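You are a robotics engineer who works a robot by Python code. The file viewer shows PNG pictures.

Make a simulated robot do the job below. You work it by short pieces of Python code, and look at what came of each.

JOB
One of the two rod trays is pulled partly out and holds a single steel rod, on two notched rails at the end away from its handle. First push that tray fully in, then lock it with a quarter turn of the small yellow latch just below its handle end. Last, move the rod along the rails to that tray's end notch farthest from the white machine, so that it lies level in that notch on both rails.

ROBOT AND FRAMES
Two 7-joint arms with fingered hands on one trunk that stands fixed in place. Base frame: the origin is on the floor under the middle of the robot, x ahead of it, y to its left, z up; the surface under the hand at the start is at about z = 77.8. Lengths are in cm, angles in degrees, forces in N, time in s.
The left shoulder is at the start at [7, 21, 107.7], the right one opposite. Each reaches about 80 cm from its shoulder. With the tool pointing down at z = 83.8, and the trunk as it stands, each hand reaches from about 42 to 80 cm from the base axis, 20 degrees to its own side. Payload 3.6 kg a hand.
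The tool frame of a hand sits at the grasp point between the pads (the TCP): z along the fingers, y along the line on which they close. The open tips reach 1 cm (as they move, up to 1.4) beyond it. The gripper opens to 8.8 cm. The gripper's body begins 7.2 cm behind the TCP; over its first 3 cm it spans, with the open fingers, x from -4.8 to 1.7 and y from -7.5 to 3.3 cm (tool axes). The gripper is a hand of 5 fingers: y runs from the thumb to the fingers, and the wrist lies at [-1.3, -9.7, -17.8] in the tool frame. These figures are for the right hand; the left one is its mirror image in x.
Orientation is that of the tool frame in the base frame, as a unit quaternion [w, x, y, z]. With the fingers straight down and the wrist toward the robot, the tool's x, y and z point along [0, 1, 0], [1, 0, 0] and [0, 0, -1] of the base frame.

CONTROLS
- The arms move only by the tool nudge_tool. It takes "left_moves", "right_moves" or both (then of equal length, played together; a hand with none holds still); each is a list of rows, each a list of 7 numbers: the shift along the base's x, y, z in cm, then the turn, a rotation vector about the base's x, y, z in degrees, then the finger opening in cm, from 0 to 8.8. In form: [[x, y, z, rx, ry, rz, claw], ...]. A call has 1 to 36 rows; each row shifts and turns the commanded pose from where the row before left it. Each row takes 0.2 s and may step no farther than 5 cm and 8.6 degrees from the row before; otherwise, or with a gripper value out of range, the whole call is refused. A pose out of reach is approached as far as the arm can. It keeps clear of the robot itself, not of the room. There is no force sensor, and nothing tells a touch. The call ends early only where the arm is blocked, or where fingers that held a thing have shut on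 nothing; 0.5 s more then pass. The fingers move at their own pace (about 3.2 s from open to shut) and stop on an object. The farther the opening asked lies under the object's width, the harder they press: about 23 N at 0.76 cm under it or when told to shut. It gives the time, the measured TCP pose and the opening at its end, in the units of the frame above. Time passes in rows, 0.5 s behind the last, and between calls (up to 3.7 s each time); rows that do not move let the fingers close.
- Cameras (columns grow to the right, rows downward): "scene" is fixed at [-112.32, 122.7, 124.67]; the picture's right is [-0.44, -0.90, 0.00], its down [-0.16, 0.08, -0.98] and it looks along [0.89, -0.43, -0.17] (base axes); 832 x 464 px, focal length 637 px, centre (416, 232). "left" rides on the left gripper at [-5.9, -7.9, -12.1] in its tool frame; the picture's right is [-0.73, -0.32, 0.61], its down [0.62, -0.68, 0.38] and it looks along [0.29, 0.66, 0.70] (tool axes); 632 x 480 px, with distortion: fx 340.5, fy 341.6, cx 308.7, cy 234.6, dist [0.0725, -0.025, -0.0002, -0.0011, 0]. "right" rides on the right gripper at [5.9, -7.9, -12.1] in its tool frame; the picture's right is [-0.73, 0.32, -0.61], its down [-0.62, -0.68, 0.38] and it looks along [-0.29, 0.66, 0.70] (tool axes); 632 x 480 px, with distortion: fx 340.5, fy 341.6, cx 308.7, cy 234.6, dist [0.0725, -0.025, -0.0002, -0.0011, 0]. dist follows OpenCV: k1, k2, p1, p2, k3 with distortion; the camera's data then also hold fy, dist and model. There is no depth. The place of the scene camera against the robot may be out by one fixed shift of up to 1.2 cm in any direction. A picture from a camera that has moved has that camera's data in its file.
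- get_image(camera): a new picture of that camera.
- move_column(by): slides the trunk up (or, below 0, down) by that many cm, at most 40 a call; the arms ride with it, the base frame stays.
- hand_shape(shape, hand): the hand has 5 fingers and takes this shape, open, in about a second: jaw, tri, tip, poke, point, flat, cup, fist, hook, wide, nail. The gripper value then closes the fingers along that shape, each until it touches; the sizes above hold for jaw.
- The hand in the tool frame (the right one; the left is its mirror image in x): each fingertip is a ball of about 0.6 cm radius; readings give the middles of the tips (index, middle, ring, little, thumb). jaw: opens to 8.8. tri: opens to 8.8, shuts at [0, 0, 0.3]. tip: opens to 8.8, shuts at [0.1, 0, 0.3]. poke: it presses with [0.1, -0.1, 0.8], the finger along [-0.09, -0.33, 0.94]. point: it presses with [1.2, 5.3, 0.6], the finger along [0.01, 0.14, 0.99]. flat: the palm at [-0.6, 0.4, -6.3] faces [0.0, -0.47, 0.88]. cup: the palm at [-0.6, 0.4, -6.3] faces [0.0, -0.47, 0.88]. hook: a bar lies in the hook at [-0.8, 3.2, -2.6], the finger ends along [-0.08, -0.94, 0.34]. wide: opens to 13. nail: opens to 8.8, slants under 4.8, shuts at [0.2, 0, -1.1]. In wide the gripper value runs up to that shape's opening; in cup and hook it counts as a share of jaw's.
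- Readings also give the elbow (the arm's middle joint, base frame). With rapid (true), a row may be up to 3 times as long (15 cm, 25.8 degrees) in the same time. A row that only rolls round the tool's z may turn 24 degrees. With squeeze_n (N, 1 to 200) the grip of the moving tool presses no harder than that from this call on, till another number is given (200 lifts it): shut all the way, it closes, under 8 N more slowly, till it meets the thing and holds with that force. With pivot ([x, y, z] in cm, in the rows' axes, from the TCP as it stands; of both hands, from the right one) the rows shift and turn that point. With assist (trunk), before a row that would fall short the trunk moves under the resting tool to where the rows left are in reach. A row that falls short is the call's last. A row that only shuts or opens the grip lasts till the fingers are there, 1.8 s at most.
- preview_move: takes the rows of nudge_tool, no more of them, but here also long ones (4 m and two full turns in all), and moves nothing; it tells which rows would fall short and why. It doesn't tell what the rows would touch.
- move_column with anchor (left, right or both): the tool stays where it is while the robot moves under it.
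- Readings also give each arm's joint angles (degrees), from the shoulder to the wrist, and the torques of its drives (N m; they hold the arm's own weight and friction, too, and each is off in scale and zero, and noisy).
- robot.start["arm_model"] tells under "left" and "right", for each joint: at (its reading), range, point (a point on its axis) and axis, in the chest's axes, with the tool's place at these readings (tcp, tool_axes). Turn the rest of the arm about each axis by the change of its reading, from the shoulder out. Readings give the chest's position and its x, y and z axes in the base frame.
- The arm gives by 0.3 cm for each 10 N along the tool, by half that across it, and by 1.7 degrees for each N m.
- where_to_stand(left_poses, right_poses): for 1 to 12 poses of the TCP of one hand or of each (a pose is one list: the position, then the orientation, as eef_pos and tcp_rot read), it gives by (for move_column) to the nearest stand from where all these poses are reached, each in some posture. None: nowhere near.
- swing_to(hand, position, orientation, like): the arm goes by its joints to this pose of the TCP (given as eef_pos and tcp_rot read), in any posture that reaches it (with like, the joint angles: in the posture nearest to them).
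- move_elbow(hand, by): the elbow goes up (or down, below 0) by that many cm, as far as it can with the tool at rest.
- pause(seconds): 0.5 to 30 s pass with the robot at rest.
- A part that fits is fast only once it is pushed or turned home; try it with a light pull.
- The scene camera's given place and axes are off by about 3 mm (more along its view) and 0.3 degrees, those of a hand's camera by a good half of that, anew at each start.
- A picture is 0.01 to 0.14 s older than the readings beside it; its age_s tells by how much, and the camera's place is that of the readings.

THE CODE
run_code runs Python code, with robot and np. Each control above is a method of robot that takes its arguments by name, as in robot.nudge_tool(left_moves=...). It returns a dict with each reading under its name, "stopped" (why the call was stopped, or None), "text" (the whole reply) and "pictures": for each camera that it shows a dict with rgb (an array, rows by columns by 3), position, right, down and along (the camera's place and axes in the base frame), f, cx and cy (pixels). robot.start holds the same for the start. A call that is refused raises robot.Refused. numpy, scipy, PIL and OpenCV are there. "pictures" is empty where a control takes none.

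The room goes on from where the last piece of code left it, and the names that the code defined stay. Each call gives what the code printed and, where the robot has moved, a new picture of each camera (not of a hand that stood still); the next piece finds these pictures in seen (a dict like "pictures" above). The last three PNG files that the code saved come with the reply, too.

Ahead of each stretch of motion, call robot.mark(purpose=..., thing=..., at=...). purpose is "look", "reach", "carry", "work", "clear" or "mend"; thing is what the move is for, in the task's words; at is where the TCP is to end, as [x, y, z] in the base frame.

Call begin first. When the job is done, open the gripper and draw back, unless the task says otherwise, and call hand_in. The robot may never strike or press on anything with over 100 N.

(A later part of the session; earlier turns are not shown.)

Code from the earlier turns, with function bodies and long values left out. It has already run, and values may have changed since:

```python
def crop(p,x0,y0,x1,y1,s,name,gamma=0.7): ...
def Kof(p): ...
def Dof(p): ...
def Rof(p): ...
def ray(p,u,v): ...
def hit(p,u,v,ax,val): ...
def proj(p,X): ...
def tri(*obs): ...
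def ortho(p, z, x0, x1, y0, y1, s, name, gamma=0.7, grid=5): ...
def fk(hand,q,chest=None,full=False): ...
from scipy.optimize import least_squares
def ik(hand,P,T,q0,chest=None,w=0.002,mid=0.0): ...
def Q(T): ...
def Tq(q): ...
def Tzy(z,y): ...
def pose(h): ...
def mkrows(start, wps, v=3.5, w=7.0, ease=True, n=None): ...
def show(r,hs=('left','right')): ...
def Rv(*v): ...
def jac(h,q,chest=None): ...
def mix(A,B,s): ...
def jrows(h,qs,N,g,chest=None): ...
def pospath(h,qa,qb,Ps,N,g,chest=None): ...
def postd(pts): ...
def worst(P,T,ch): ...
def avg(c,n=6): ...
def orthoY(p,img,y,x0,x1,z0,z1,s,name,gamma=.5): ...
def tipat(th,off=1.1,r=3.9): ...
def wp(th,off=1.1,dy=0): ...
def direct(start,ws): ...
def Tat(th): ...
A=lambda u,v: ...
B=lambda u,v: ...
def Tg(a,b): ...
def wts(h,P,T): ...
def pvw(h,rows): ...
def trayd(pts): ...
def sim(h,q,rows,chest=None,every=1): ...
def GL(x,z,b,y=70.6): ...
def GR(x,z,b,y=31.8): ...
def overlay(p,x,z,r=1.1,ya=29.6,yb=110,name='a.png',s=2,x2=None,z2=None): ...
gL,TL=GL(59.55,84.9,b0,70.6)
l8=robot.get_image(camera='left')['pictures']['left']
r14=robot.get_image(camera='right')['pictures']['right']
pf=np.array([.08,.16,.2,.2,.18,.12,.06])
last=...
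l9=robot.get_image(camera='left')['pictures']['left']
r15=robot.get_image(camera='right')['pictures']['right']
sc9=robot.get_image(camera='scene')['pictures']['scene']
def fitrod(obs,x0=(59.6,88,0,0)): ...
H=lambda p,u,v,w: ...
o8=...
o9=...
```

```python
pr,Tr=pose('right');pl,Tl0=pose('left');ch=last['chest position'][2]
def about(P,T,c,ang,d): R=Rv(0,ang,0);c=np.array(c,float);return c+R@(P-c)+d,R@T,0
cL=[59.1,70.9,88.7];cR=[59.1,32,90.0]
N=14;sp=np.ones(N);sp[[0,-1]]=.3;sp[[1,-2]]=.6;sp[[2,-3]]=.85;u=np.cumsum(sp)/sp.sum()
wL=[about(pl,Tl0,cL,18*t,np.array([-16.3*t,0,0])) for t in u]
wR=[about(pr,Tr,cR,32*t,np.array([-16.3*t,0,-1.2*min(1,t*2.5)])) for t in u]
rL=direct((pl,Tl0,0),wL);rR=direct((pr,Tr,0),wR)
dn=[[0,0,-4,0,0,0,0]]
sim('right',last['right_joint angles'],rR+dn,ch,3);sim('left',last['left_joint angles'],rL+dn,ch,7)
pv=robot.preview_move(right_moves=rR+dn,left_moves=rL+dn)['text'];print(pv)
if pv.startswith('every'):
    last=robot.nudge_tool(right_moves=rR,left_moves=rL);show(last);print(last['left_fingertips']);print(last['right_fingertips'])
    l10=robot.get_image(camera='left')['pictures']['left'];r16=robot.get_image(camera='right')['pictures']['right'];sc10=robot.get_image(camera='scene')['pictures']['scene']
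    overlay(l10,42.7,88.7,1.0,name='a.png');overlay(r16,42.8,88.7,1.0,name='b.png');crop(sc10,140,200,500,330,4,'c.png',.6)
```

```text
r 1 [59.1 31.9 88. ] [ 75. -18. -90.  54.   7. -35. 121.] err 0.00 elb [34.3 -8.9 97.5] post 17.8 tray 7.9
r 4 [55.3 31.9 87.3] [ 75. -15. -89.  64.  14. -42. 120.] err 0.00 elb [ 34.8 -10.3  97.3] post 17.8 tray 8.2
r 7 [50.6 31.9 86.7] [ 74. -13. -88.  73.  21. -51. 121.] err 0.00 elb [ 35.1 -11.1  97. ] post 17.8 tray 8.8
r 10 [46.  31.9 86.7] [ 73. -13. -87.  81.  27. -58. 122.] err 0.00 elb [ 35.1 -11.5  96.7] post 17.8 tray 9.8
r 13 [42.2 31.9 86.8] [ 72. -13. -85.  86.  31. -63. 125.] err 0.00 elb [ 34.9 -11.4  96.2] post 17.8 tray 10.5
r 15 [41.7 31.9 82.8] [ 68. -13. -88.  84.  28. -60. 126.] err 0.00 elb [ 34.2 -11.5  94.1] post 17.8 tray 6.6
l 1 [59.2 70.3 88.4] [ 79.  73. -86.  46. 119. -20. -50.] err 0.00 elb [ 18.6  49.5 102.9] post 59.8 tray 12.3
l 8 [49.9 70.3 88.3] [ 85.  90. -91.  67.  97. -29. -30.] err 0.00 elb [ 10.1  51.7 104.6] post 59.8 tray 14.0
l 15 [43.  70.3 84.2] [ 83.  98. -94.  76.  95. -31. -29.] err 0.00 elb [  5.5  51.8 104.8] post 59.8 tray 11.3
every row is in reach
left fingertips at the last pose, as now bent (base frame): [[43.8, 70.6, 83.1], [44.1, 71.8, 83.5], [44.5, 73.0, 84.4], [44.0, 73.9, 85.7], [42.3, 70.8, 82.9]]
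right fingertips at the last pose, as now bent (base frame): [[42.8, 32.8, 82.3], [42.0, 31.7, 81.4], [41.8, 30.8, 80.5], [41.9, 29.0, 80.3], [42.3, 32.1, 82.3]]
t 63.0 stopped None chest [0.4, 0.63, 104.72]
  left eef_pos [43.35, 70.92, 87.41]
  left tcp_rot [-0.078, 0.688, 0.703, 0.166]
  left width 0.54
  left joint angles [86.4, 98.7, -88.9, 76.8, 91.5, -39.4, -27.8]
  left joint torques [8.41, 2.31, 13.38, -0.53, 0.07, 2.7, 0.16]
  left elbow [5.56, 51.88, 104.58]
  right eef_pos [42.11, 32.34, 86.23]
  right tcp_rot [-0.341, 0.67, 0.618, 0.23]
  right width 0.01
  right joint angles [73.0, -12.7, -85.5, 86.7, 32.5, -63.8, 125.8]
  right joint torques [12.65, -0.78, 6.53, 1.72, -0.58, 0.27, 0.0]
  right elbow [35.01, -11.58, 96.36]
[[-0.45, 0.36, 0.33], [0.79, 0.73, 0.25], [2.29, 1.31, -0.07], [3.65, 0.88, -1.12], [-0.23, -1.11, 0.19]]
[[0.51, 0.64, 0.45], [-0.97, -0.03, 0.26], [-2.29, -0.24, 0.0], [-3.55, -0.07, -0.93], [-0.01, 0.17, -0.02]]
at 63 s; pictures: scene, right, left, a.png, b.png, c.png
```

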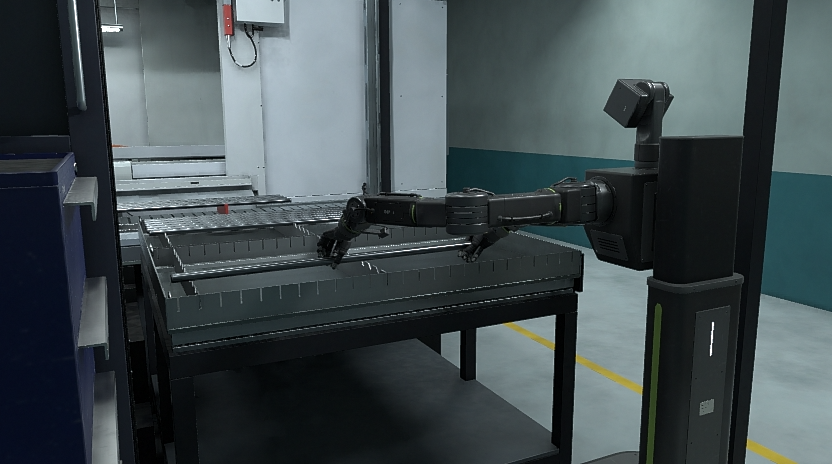

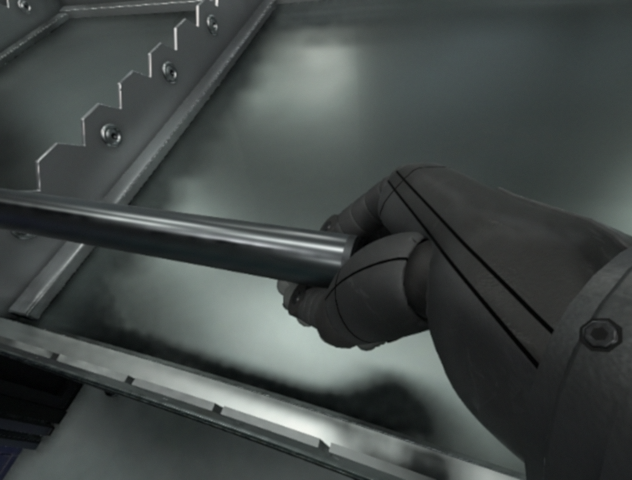

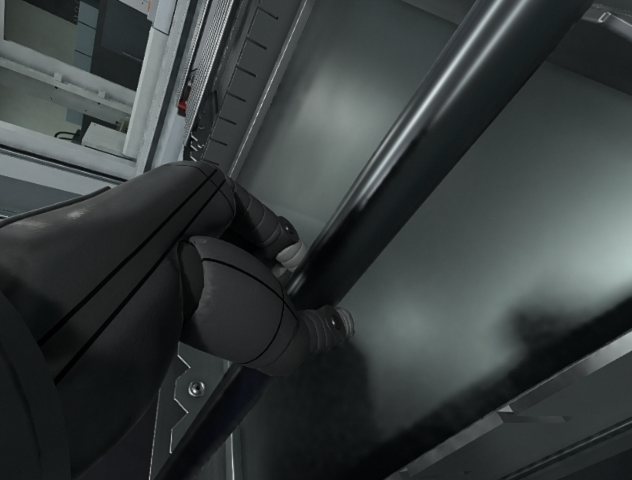

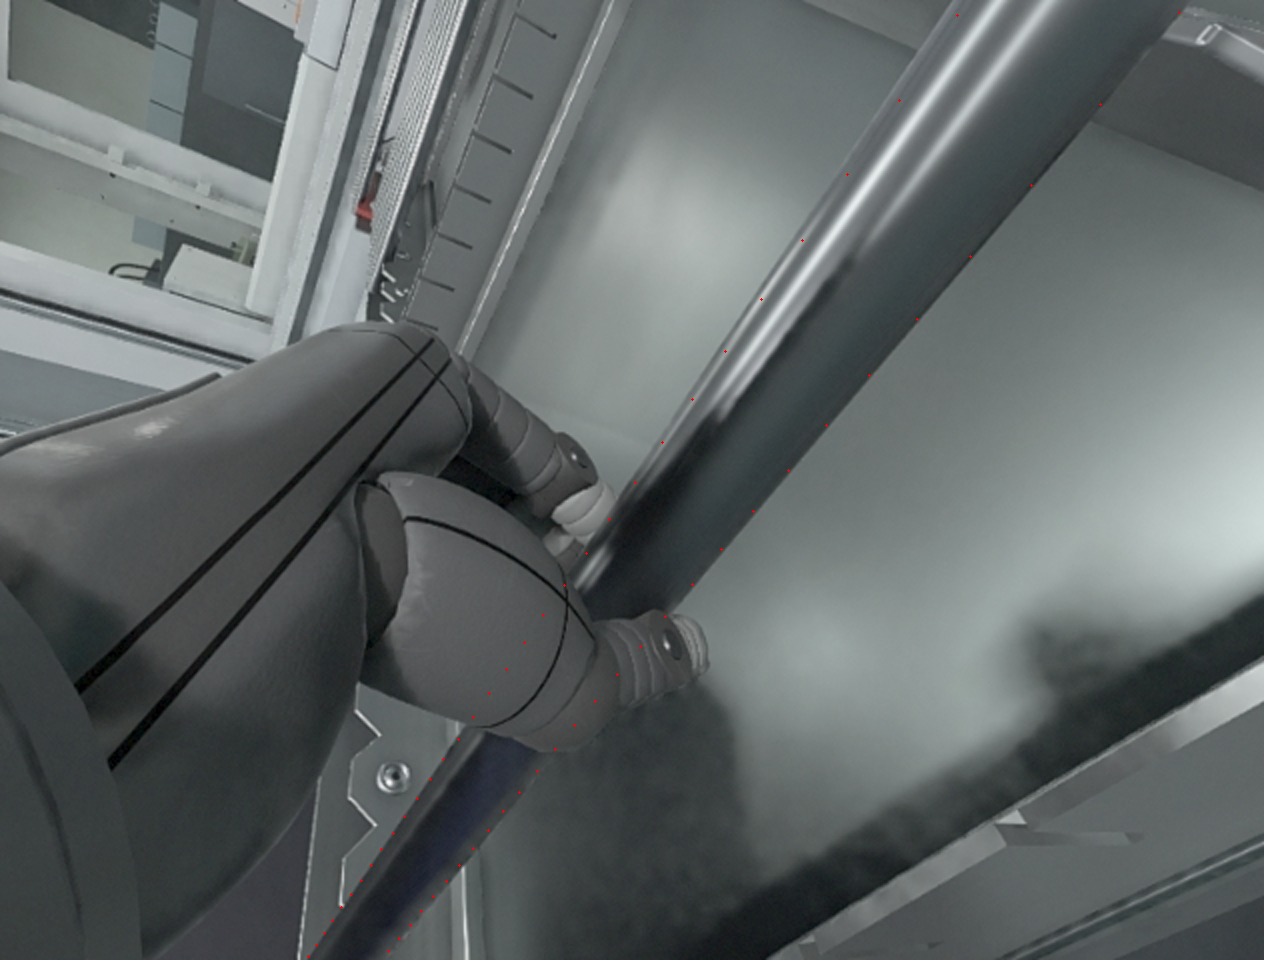

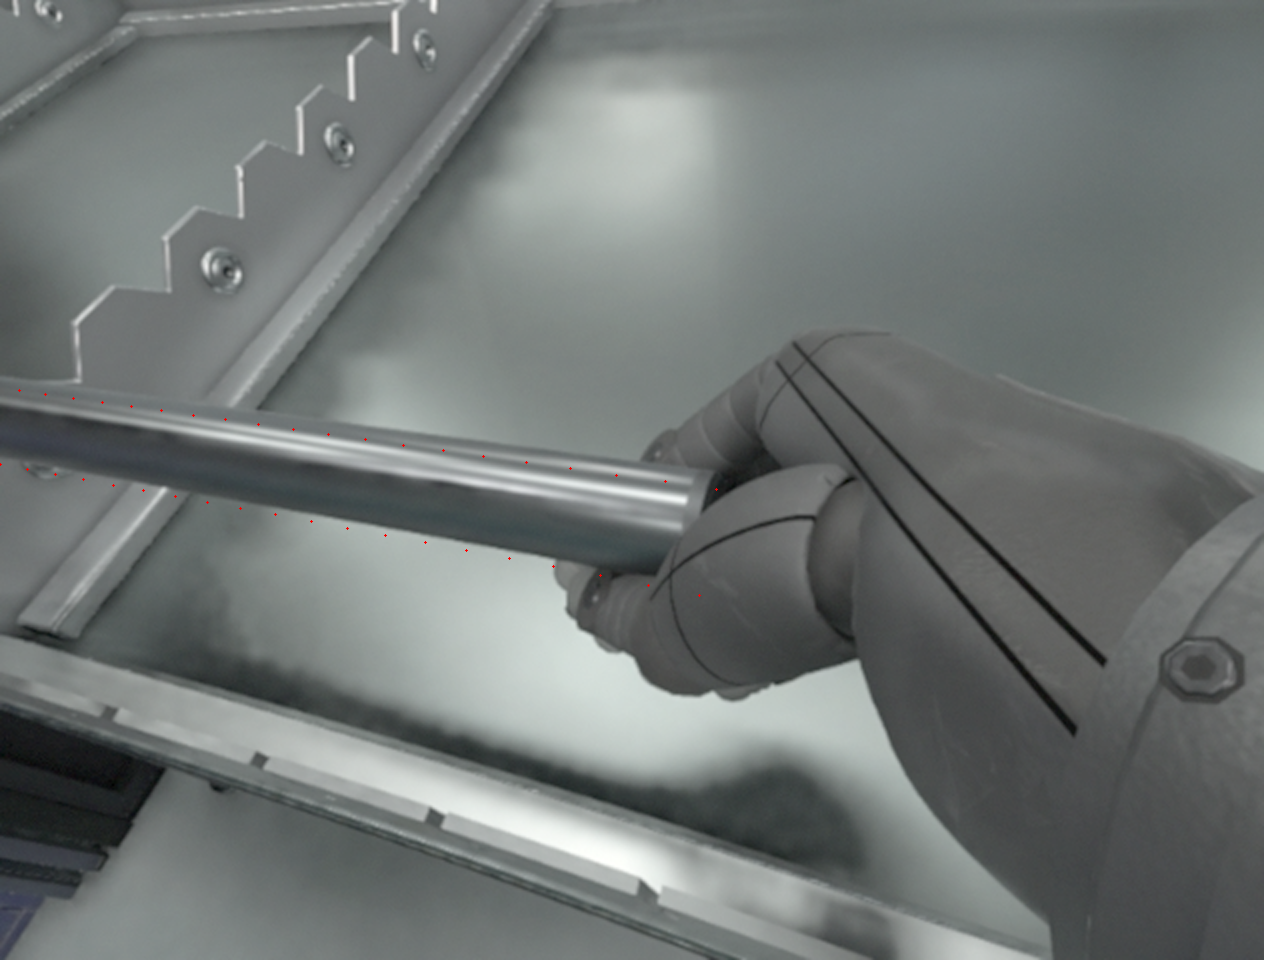

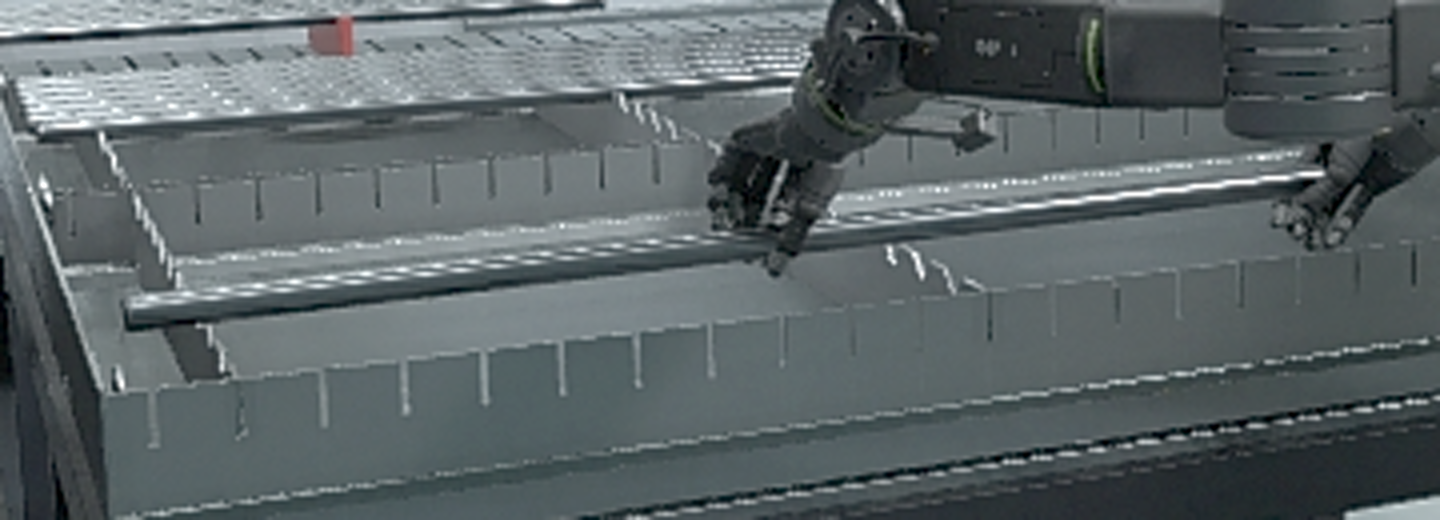

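```python
o10=[H(l10,951,0,1),H(l10,752,298,1),H(l10,618,500,1),H(l10,310,958,1),H(l10,1183,8,-1),H(l10,968,260,-1),H(l10,694,586,-1),H(l10,385,950,-1),H(r16,0,376,1),H(r16,640,462,1),H(r16,0,455,-1),H(r16,540,555,-1)]
fitrod(o10,(42.7,88.7,0,0))
print([hit(r16,u/2,v/2,1,57.8) for u,v in ((80,381),(169,291),(242,217),(302,153))])
print([hit(l10,u/2,v/2,1,104.8) for u,v in ((376,824),(380,735))])
print('wall',hit(r16,435/2,822/2,2,85),hit(l10,1000/2,825/2,2,85))
orthoY(sc10,sc10['rgb'],58.6,34,66,80,92,36,'a.png',.6)
orthoY(r16,r16['rgb'],57.8,34,66,76,92,36,'b.png',.6)
```

```text
res [ 0.07  0.05  0.02 -0.02 -0.15 -0.14 -0.14  0.12  0.16  0.05  0.06 -0.09]
{30: (np.float64(43.07), np.float64(88.78)), 58: (np.float64(42.94), np.float64(88.67)), 70: (np.float64(42.89), np.float64(88.62)), 105: (np.float64(42.74), np.float64(88.48)), 110: (np.float64(42.71), np.float64(88.46))}
[array([48.44, 57.8 , 83.32]), array([54.1 , 57.8 , 83.33]), array([59.78, 57.8 , 83.3 ]), array([65.48, 57.8 , 83.35])]
[array([ 53.89, 104.8 ,  83.43]), array([ 59.52, 104.8 ,  83.46])]
wall [37.3  34.46 85.  ] [37.16 67.39 85.  ]
at 63 s; pictures: a.png, b.png
```

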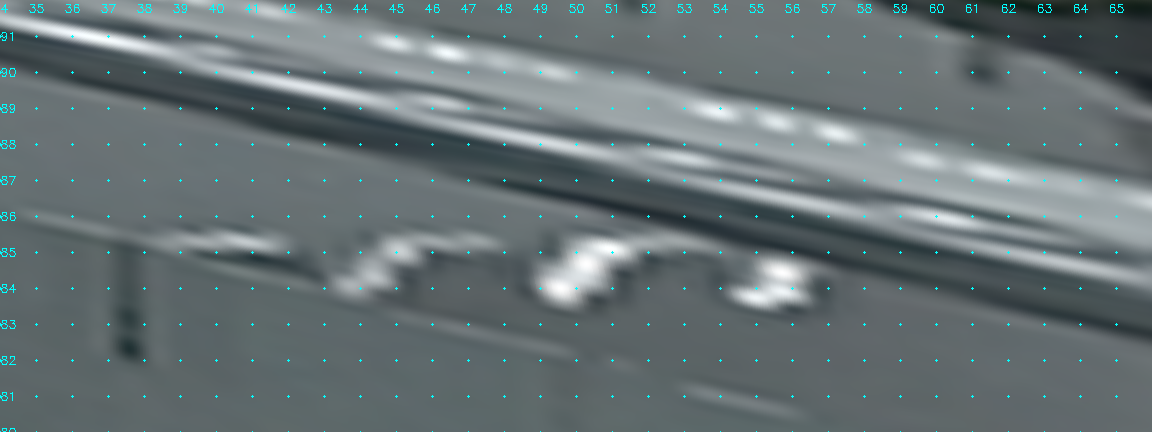

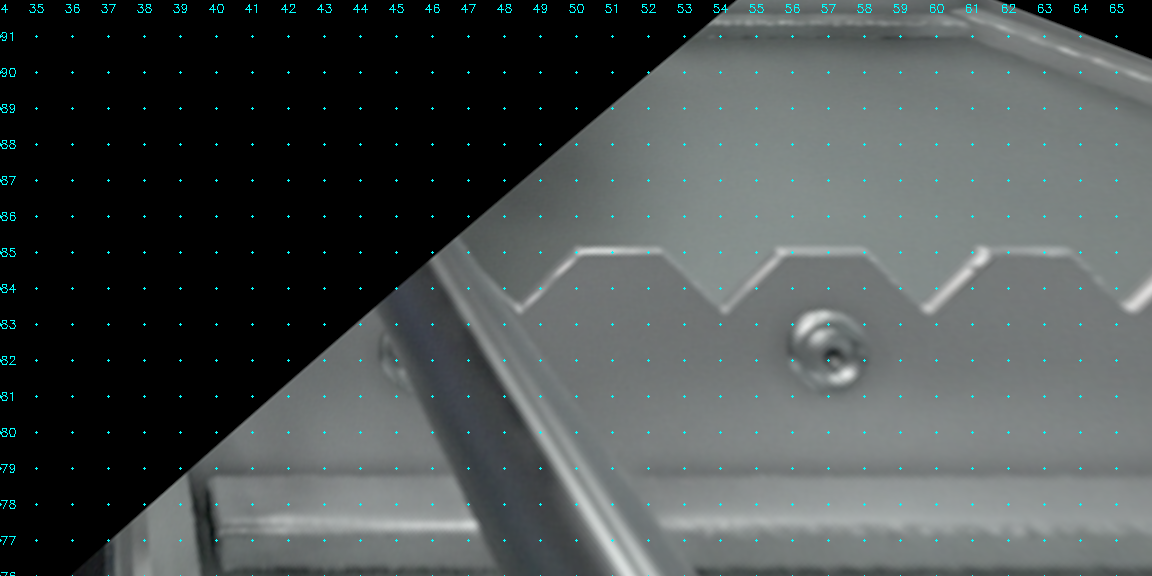

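```python
pf=np.array([.07,.15,.18,.18,.15,.11,.08,.05,.03])
last=robot.nudge_tool(left_moves=[[float(-.2*a),0,float(-3.9*a),0,0,0,0] for a in pf],right_moves=[[float(-.2*a),0,float(-4.05*a),0,0,0,0] for a in pf]);show(last)
print(last['left_fingertips']);print(last['right_fingertips'])
l11=robot.get_image(camera='left')['pictures']['left'];r17=robot.get_image(camera='right')['pictures']['right'];sc11=robot.get_image(camera='scene')['pictures']['scene']
overlay(l11,42.6,84.85,1.0,name='a.png');overlay(r17,42.75,84.8,1.0,name='b.png');crop(sc11,140,200,520,330,4,'c.png',.6)
```

```text
t 66.0 stopped None chest [0.28, 0.62, 104.79]
  left eef_pos [43.06, 70.94, 83.9]
  left tcp_rot [-0.075, 0.686, 0.704, 0.168]
  left width 0.54
  left joint angles [83.1, 98.2, -93.5, 76.0, 94.8, -31.6, -28.8]
  left joint torques [6.79, -0.95, 10.76, 0.41, 0.53, 2.32, 0.19]
  left elbow [5.49, 51.74, 104.48]
  right eef_pos [41.82, 32.29, 82.36]
  right tcp_rot [-0.341, 0.669, 0.618, 0.232]
  right width 0.01
  right joint angles [69.2, -12.7, -89.4, 84.4, 28.2, -60.0, 127.7]
  right joint torques [11.63, -1.73, 6.07, 1.15, -0.88, 0.36, -0.05]
  right elbow [34.29, -11.69, 94.26]
[[-0.35, 0.41, 0.24], [0.82, 0.69, 0.27], [2.29, 1.22, -0.03], [3.65, 0.88, -1.12], [-0.23, -1.11, 0.19]]
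[[0.55, 0.53, 0.28], [-0.99, -0.16, 0.16], [-2.29, -0.24, 0.0], [-3.55, -0.07, -0.93], [-0.03, 0.64, -0.16]]
at 66 s; pictures: scene, right, left, a.png, b.png, c.png
```

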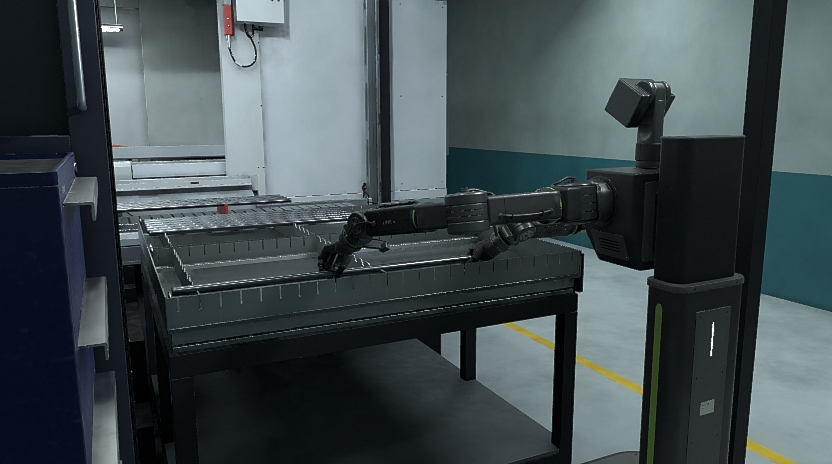

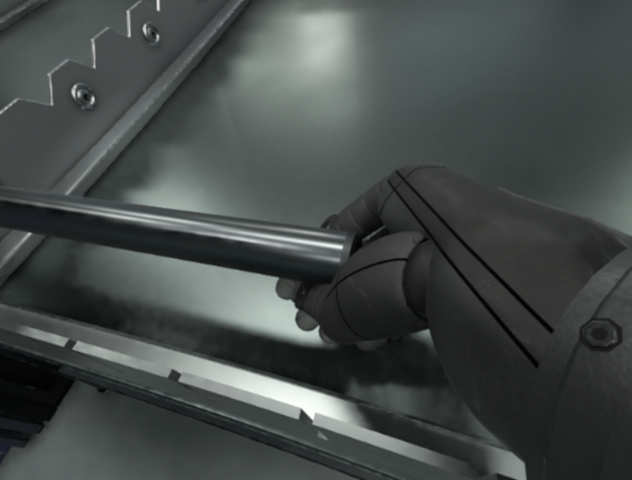

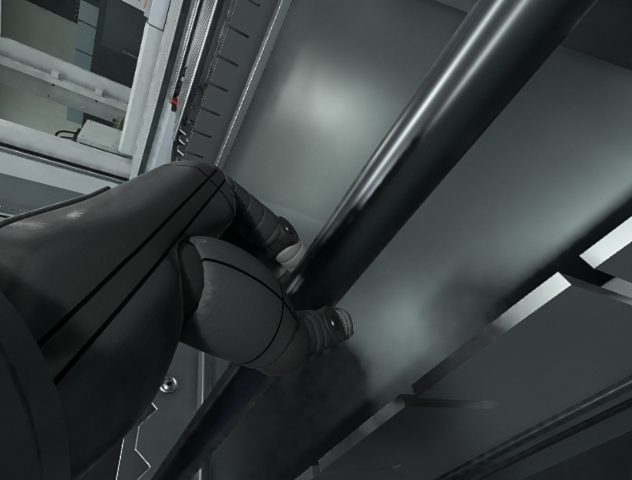

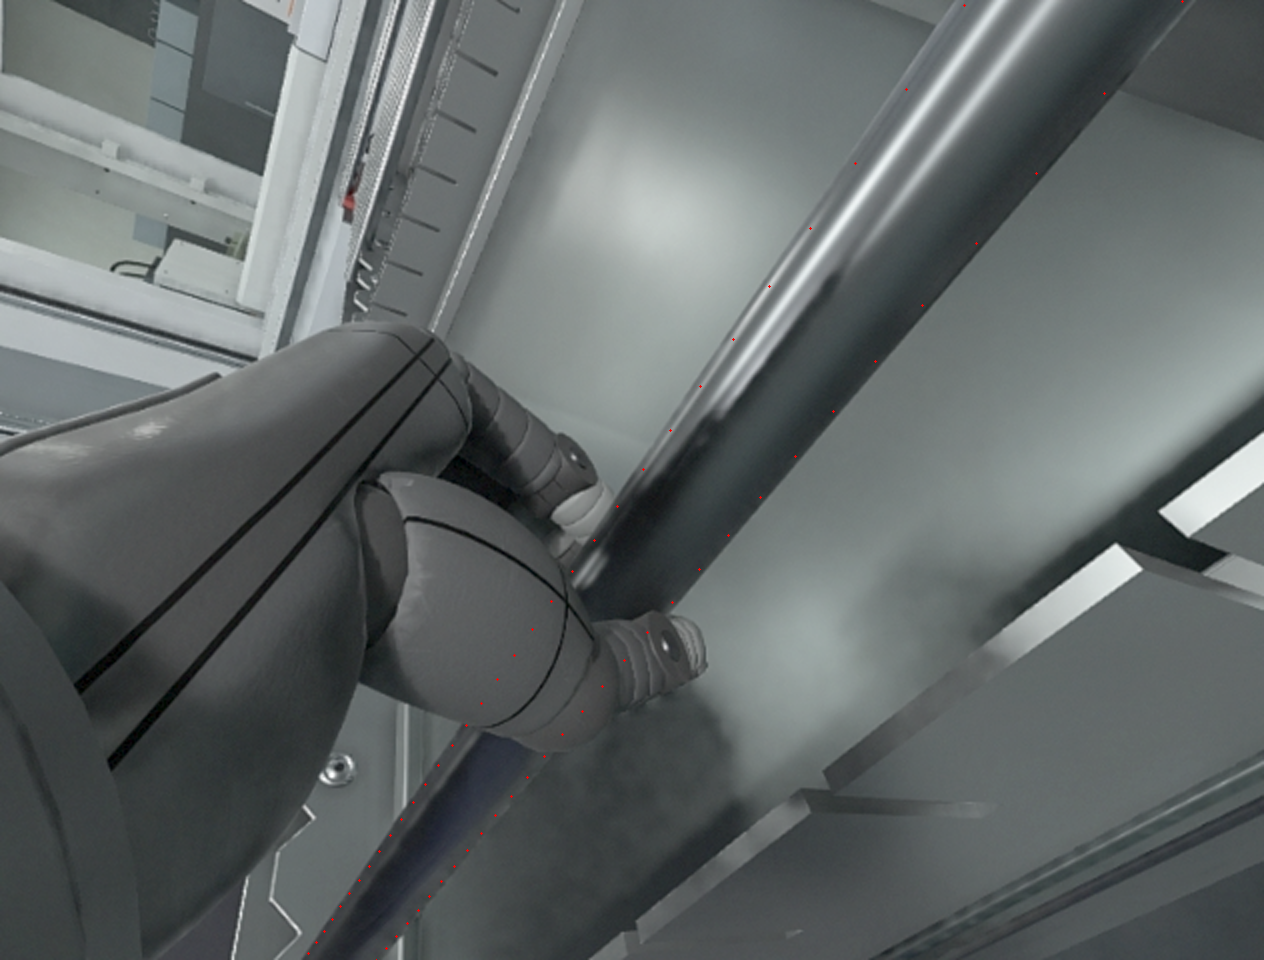

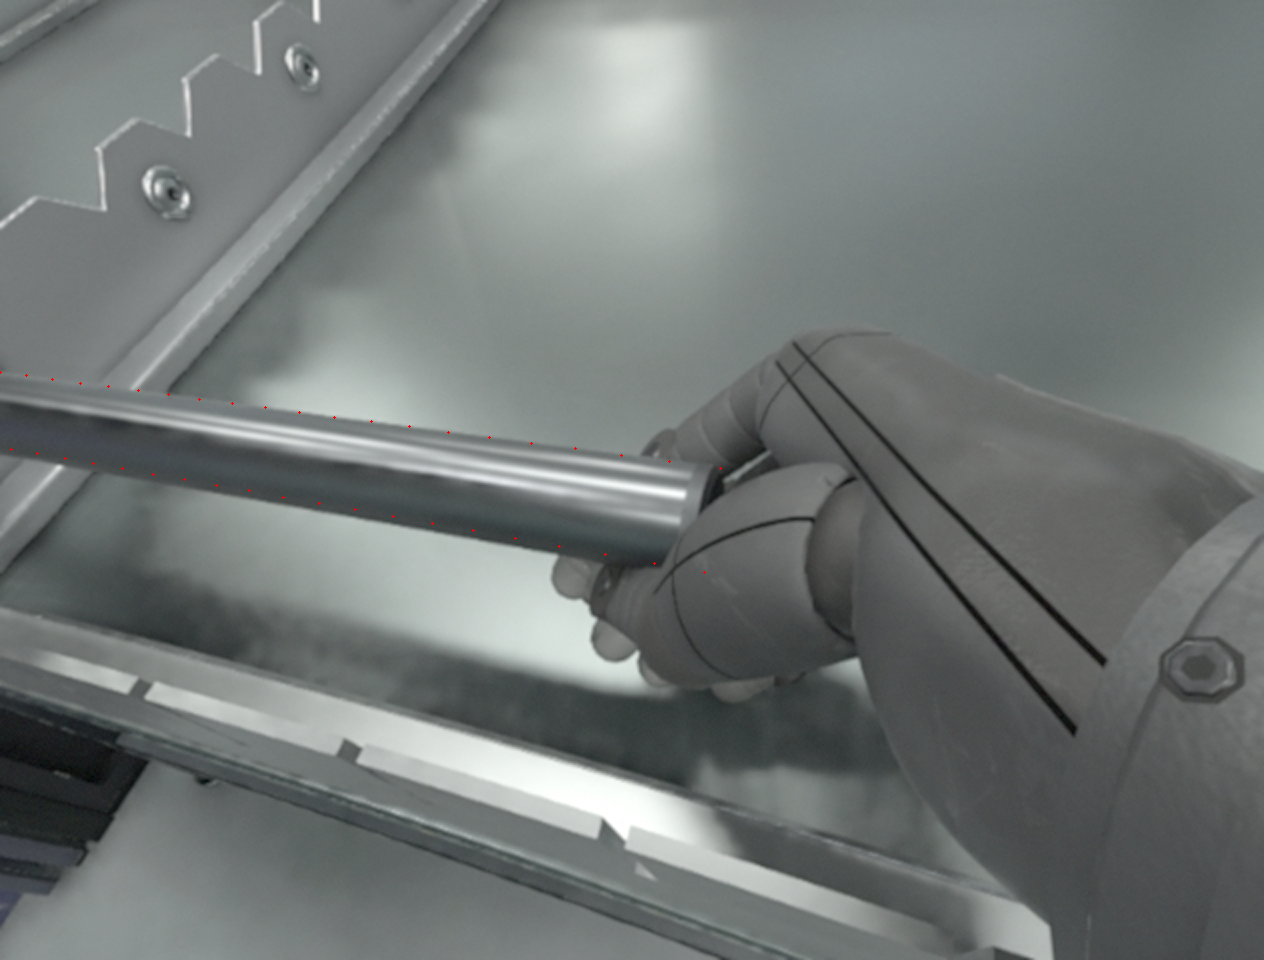

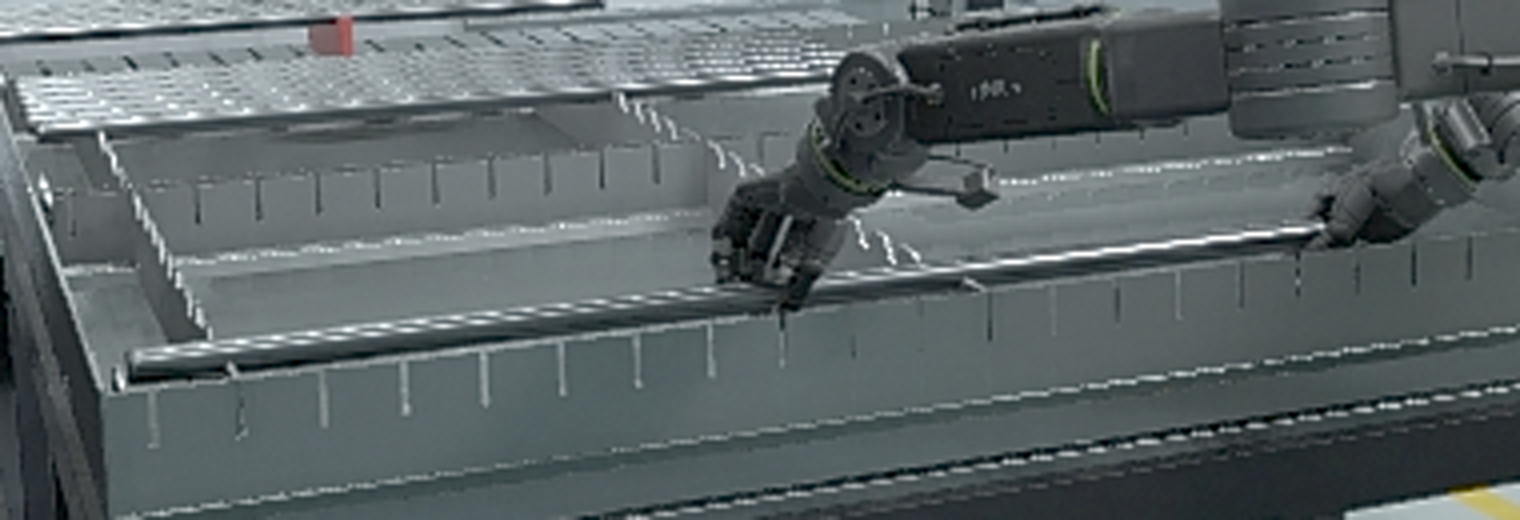

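```python
robot.mark(purpose='clear',thing='steel rod',at=[43,63,100])
last=robot.nudge_tool(left_moves=[[0,0,-.3,0,0,0,0],[-.1,0,-.2,0,0,0,1.5],[0,0,0,0,0,0,3.8]],right_moves=[[0,0,0,0,0,0,1.3],[.3,-.2,0,0,0,0,2],[0,0,0,0,0,0,3.8]]);show(last)
print(last['left_fingertips']);print(last['right_fingertips'])
pr,Tr=pose('right');pl,Tl0=pose('left');ch=last['chest position'][2]
rL=mkrows((pl,Tl0,3.8),[(pl+[-.1,-.5,4],Tl0,3.8),([43,63,100],Tl0,8.8)],n=10)
rR=mkrows((pr,Tr,3.8),[(pr+[.6,-3.5,2.5],Tr,3.8),([47,19,97],Tr,8.8)],n=10)
sim('right',last['right_joint angles'],rR,ch,3);sim('left',last['left_joint angles'],rL,ch,9)
pv=robot.preview_move(right_moves=rR,left_moves=rL)['text'];print(pv[:40])
if pv.startswith('every') and not last['stopped'] and min(last['left_width'],last['right_width'])>3.2:
    last=robot.nudge_tool(right_moves=rR,left_moves=rL);show(last)
l12=robot.get_image(camera='left')['pictures']['left'];r18=robot.get_image(camera='right')['pictures']['right'];sc12=robot.get_image(camera='scene')['pictures']['scene']
overlay(l12,42.6,84.85,1.0,name='a.png');overlay(r18,42.75,84.8,1.0,name='b.png');crop(sc12,140,200,600,350,3.3,'c.png',.6)
```

```text
t 68.4 stopped None chest [0.12, 0.23, 104.91]
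  left eef_pos [43.01, 70.9, 82.97]
  left tcp_rot [-0.077, 0.686, 0.704, 0.17]
  left width 3.88
  left joint angles [82.2, 97.3, -94.9, 74.8, 96.6, -29.5, -30.1]
  left joint torques [2.41, 2.22, 4.83, -0.6, 0.02, 0.56, 0.04]
  left elbow [5.93, 51.72, 104.78]
  right eef_pos [42.2, 32.11, 82.36]
  right tcp_rot [-0.341, 0.669, 0.618, 0.232]
  right width 3.79
  right joint angles [69.2, -12.7, -89.3, 83.6, 28.6, -59.5, 126.9]
  right joint torques [11.58, -1.85, 6.21, 1.52, -0.73, 0.31, -0.04]
  right elbow [34.04, -11.53, 94.42]
[[-0.44, 2.45, 0.27], [0.91, 2.47, 0.33], [2.26, 2.65, -0.01], [3.55, 2.68, -1.1], [-0.04, -2.61, 0.21]]
[[0.45, 2.5, 0.29], [-0.89, 2.49, 0.33], [-2.39, 2.46, -0.05], [-3.59, 2.68, -0.98], [0.04, -2.62, 0.19]]
r 1 [42.1 31.1 83. ] [ 70. -11. -89.  86.  29. -60. 127.] err 0.00 elb [ 34.7 -12.2  94.7] post 17.8 tray 6.9
r 4 [43.2 26.  87.3] [ 74.  -2. -85.  97.  35. -64. 125.] err 0.00 elb [ 36.4 -17.1  96.7] post 17.8 tray 11.1
r 7 [45.1 21.3 92.8] [ 79.   6. -79. 104.  44. -66. 121.] err 0.00 elb [ 37.3 -21.5  99.7] post 17.7 tray 16.6
r 10 [46.8 18.7 97.2] [ 83.  10. -75. 104.  52. -68. 116.] err 0.00 elb [ 37.6 -23.6 102.2] post 17.5 tray 20.4
l 1 [43.  70.5 84.2] [ 83.  98. -94.  75.  96. -31. -30.] err 0.00 elb [  5.7  51.8 104.9] post 59.8 tray 11.3
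l 10 [ 43.   62.7 100.4] [ 92. 100. -71.  93.  78. -63. -12.] err 0.00 elb [  4.3  51.7 105.8] post 59.8 tray 27.4
every row is in reach
left fingertips at
t 71.8 stopped None chest [0.27, 0.13, 104.85]
  left eef_pos [43.02, 63.04, 100.0]
  left tcp_rot [-0.077, 0.686, 0.704, 0.17]
  left width 8.63
  left joint angles [95.7, 100.1, -74.4, 93.2, 78.0, -64.1, -12.0]
  left joint torques [2.16, -1.23, 5.09, 0.77, -0.17, 0.45, 0.07]
  left elbow [4.21, 51.74, 105.21]
  right eef_pos [46.88, 18.84, 96.97]
  right tcp_rot [-0.341, 0.669, 0.618, 0.232]
  right width 8.21
  right joint angles [85.3, 10.6, -76.8, 104.6, 52.5, -66.1, 117.8]
  right joint torques [13.51, 0.62, 6.73, -0.13, -0.62, 0.38, -0.03]
  right elbow [37.47, -24.2, 102.96]
at 72 s; pictures: scene, right, left, a.png, b.png, c.png
```

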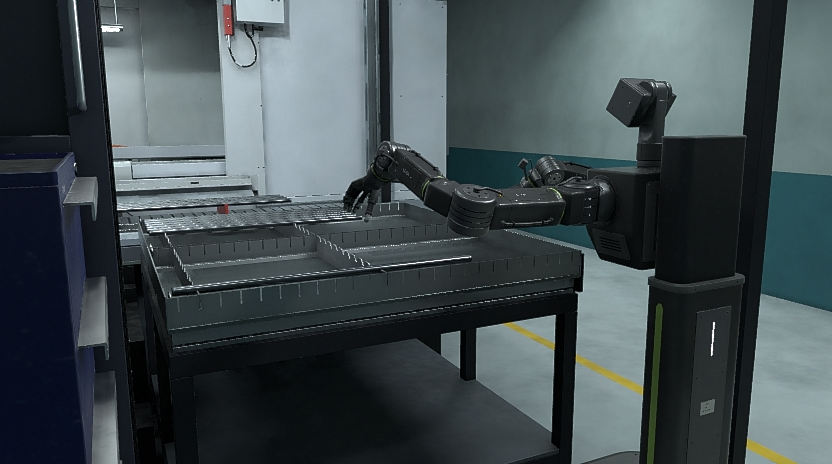

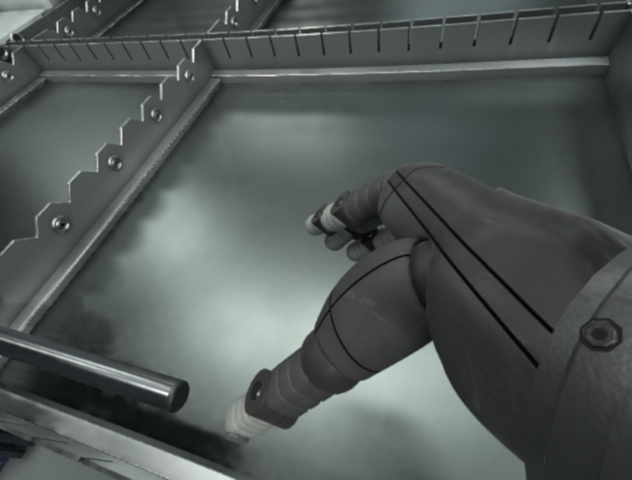

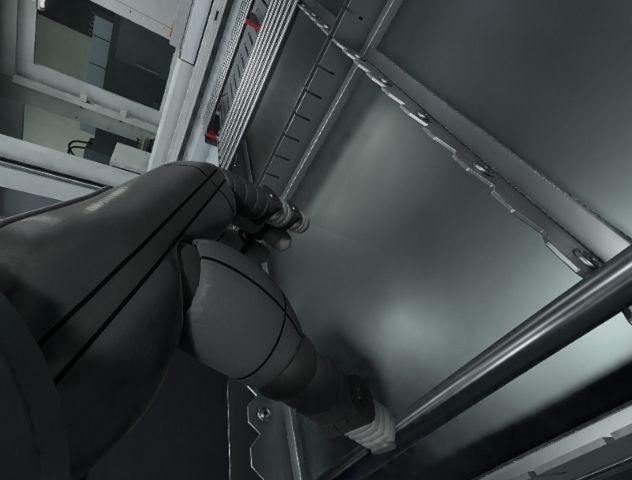

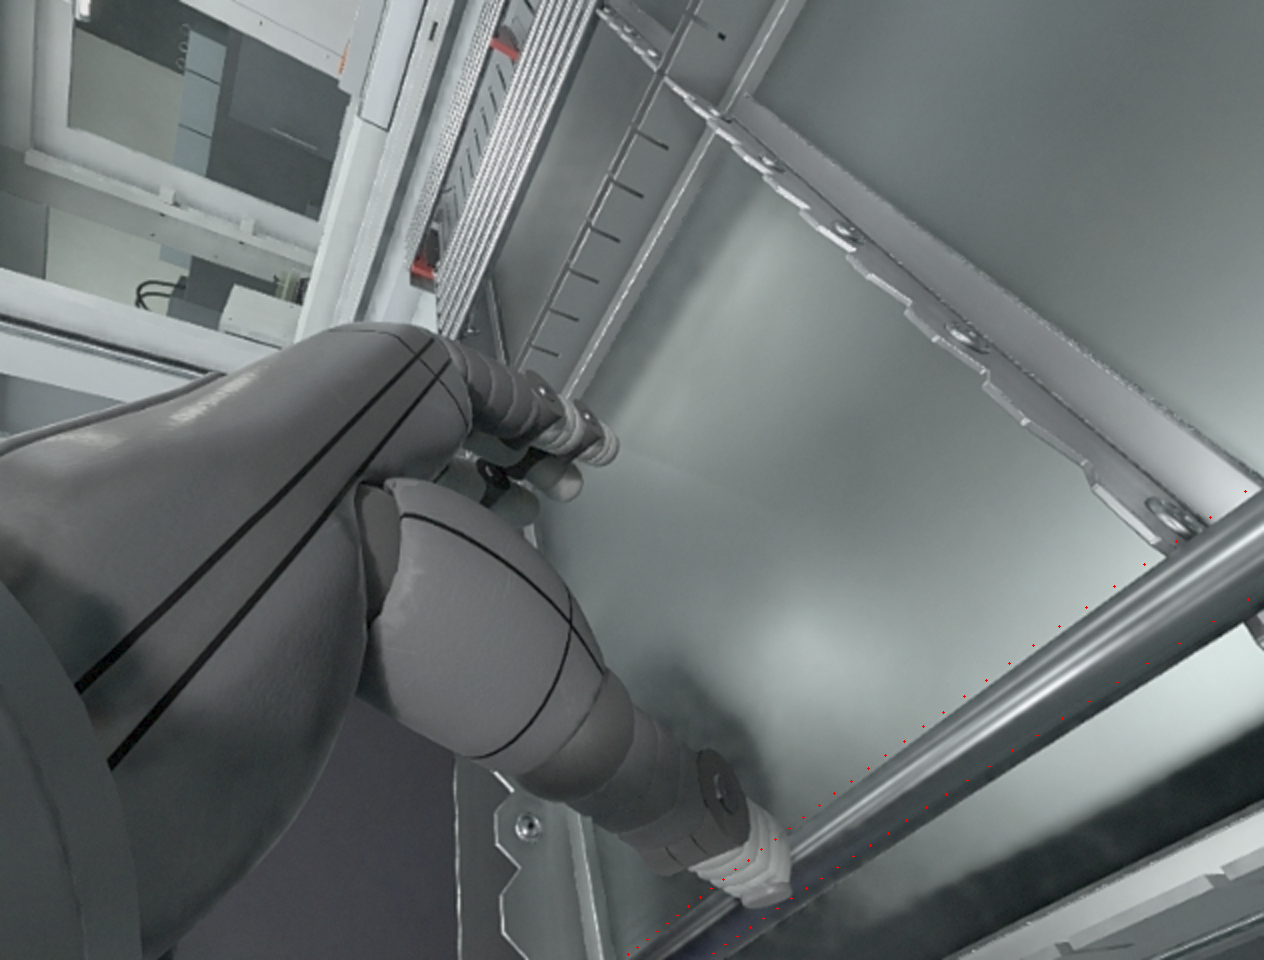

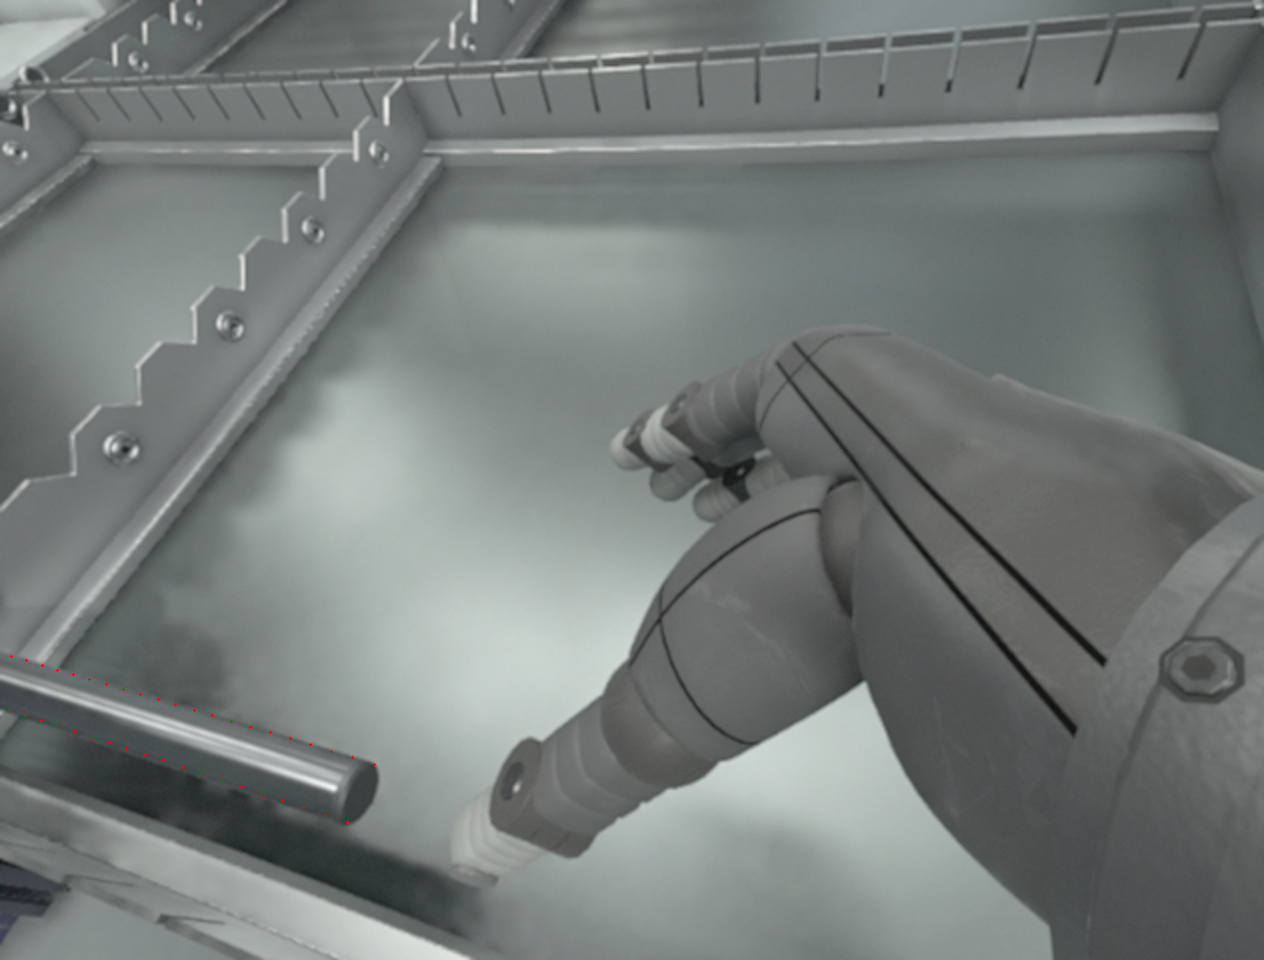

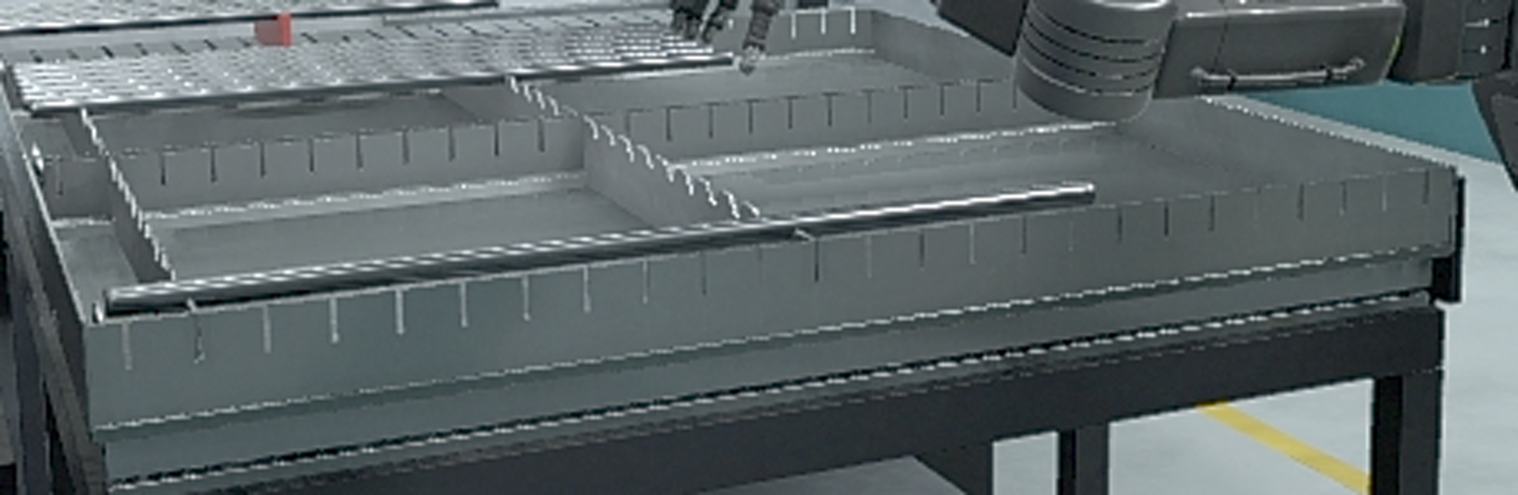

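```python
print('ends now',hit(sc12,140+107/3.3-.5,200+300/3.3-.5,0,42.6),hit(sc12,140+1093/3.3-.5,200+193/3.3-.5,0,42.6),'(seated before: z 85.22, 85.40)')
print('near end',hit(r18,180.5,396,2,84.85))
ortho(r18,85.0,85,112,-12,65,14,'a.png');crop(avg('scene'),155,265,225,310,16,'b.png',.6)
```

```text
ends now [ 42.6  111.13  85.45] [42.6  30.16 85.52] (seated before: z 85.22, 85.40)
near end [42.75 29.56 84.85]
at 72 s; pictures: a.png, b.png
```

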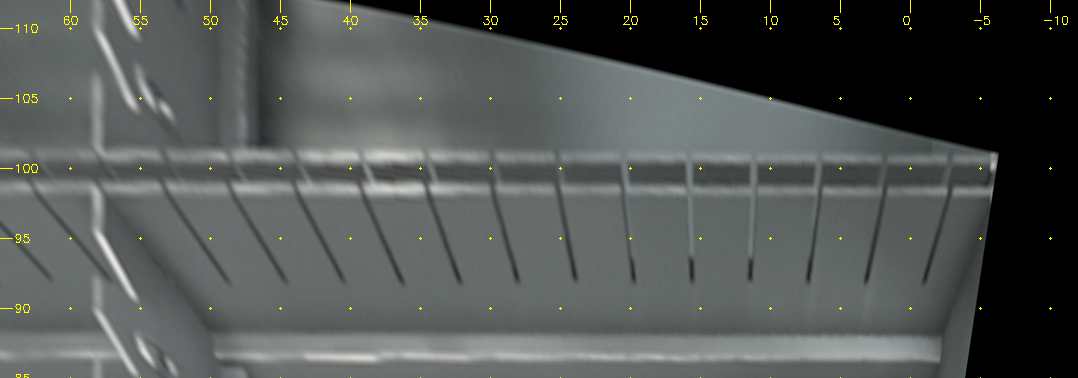

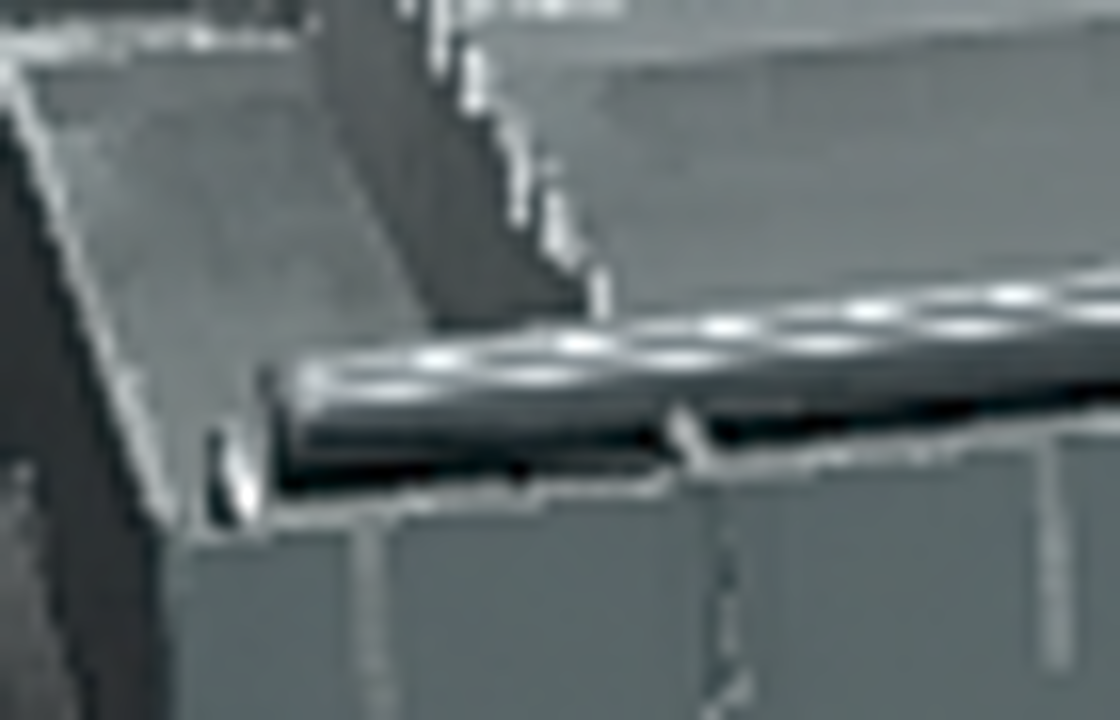

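Request:
hand_in()

```text
Handed in.
```

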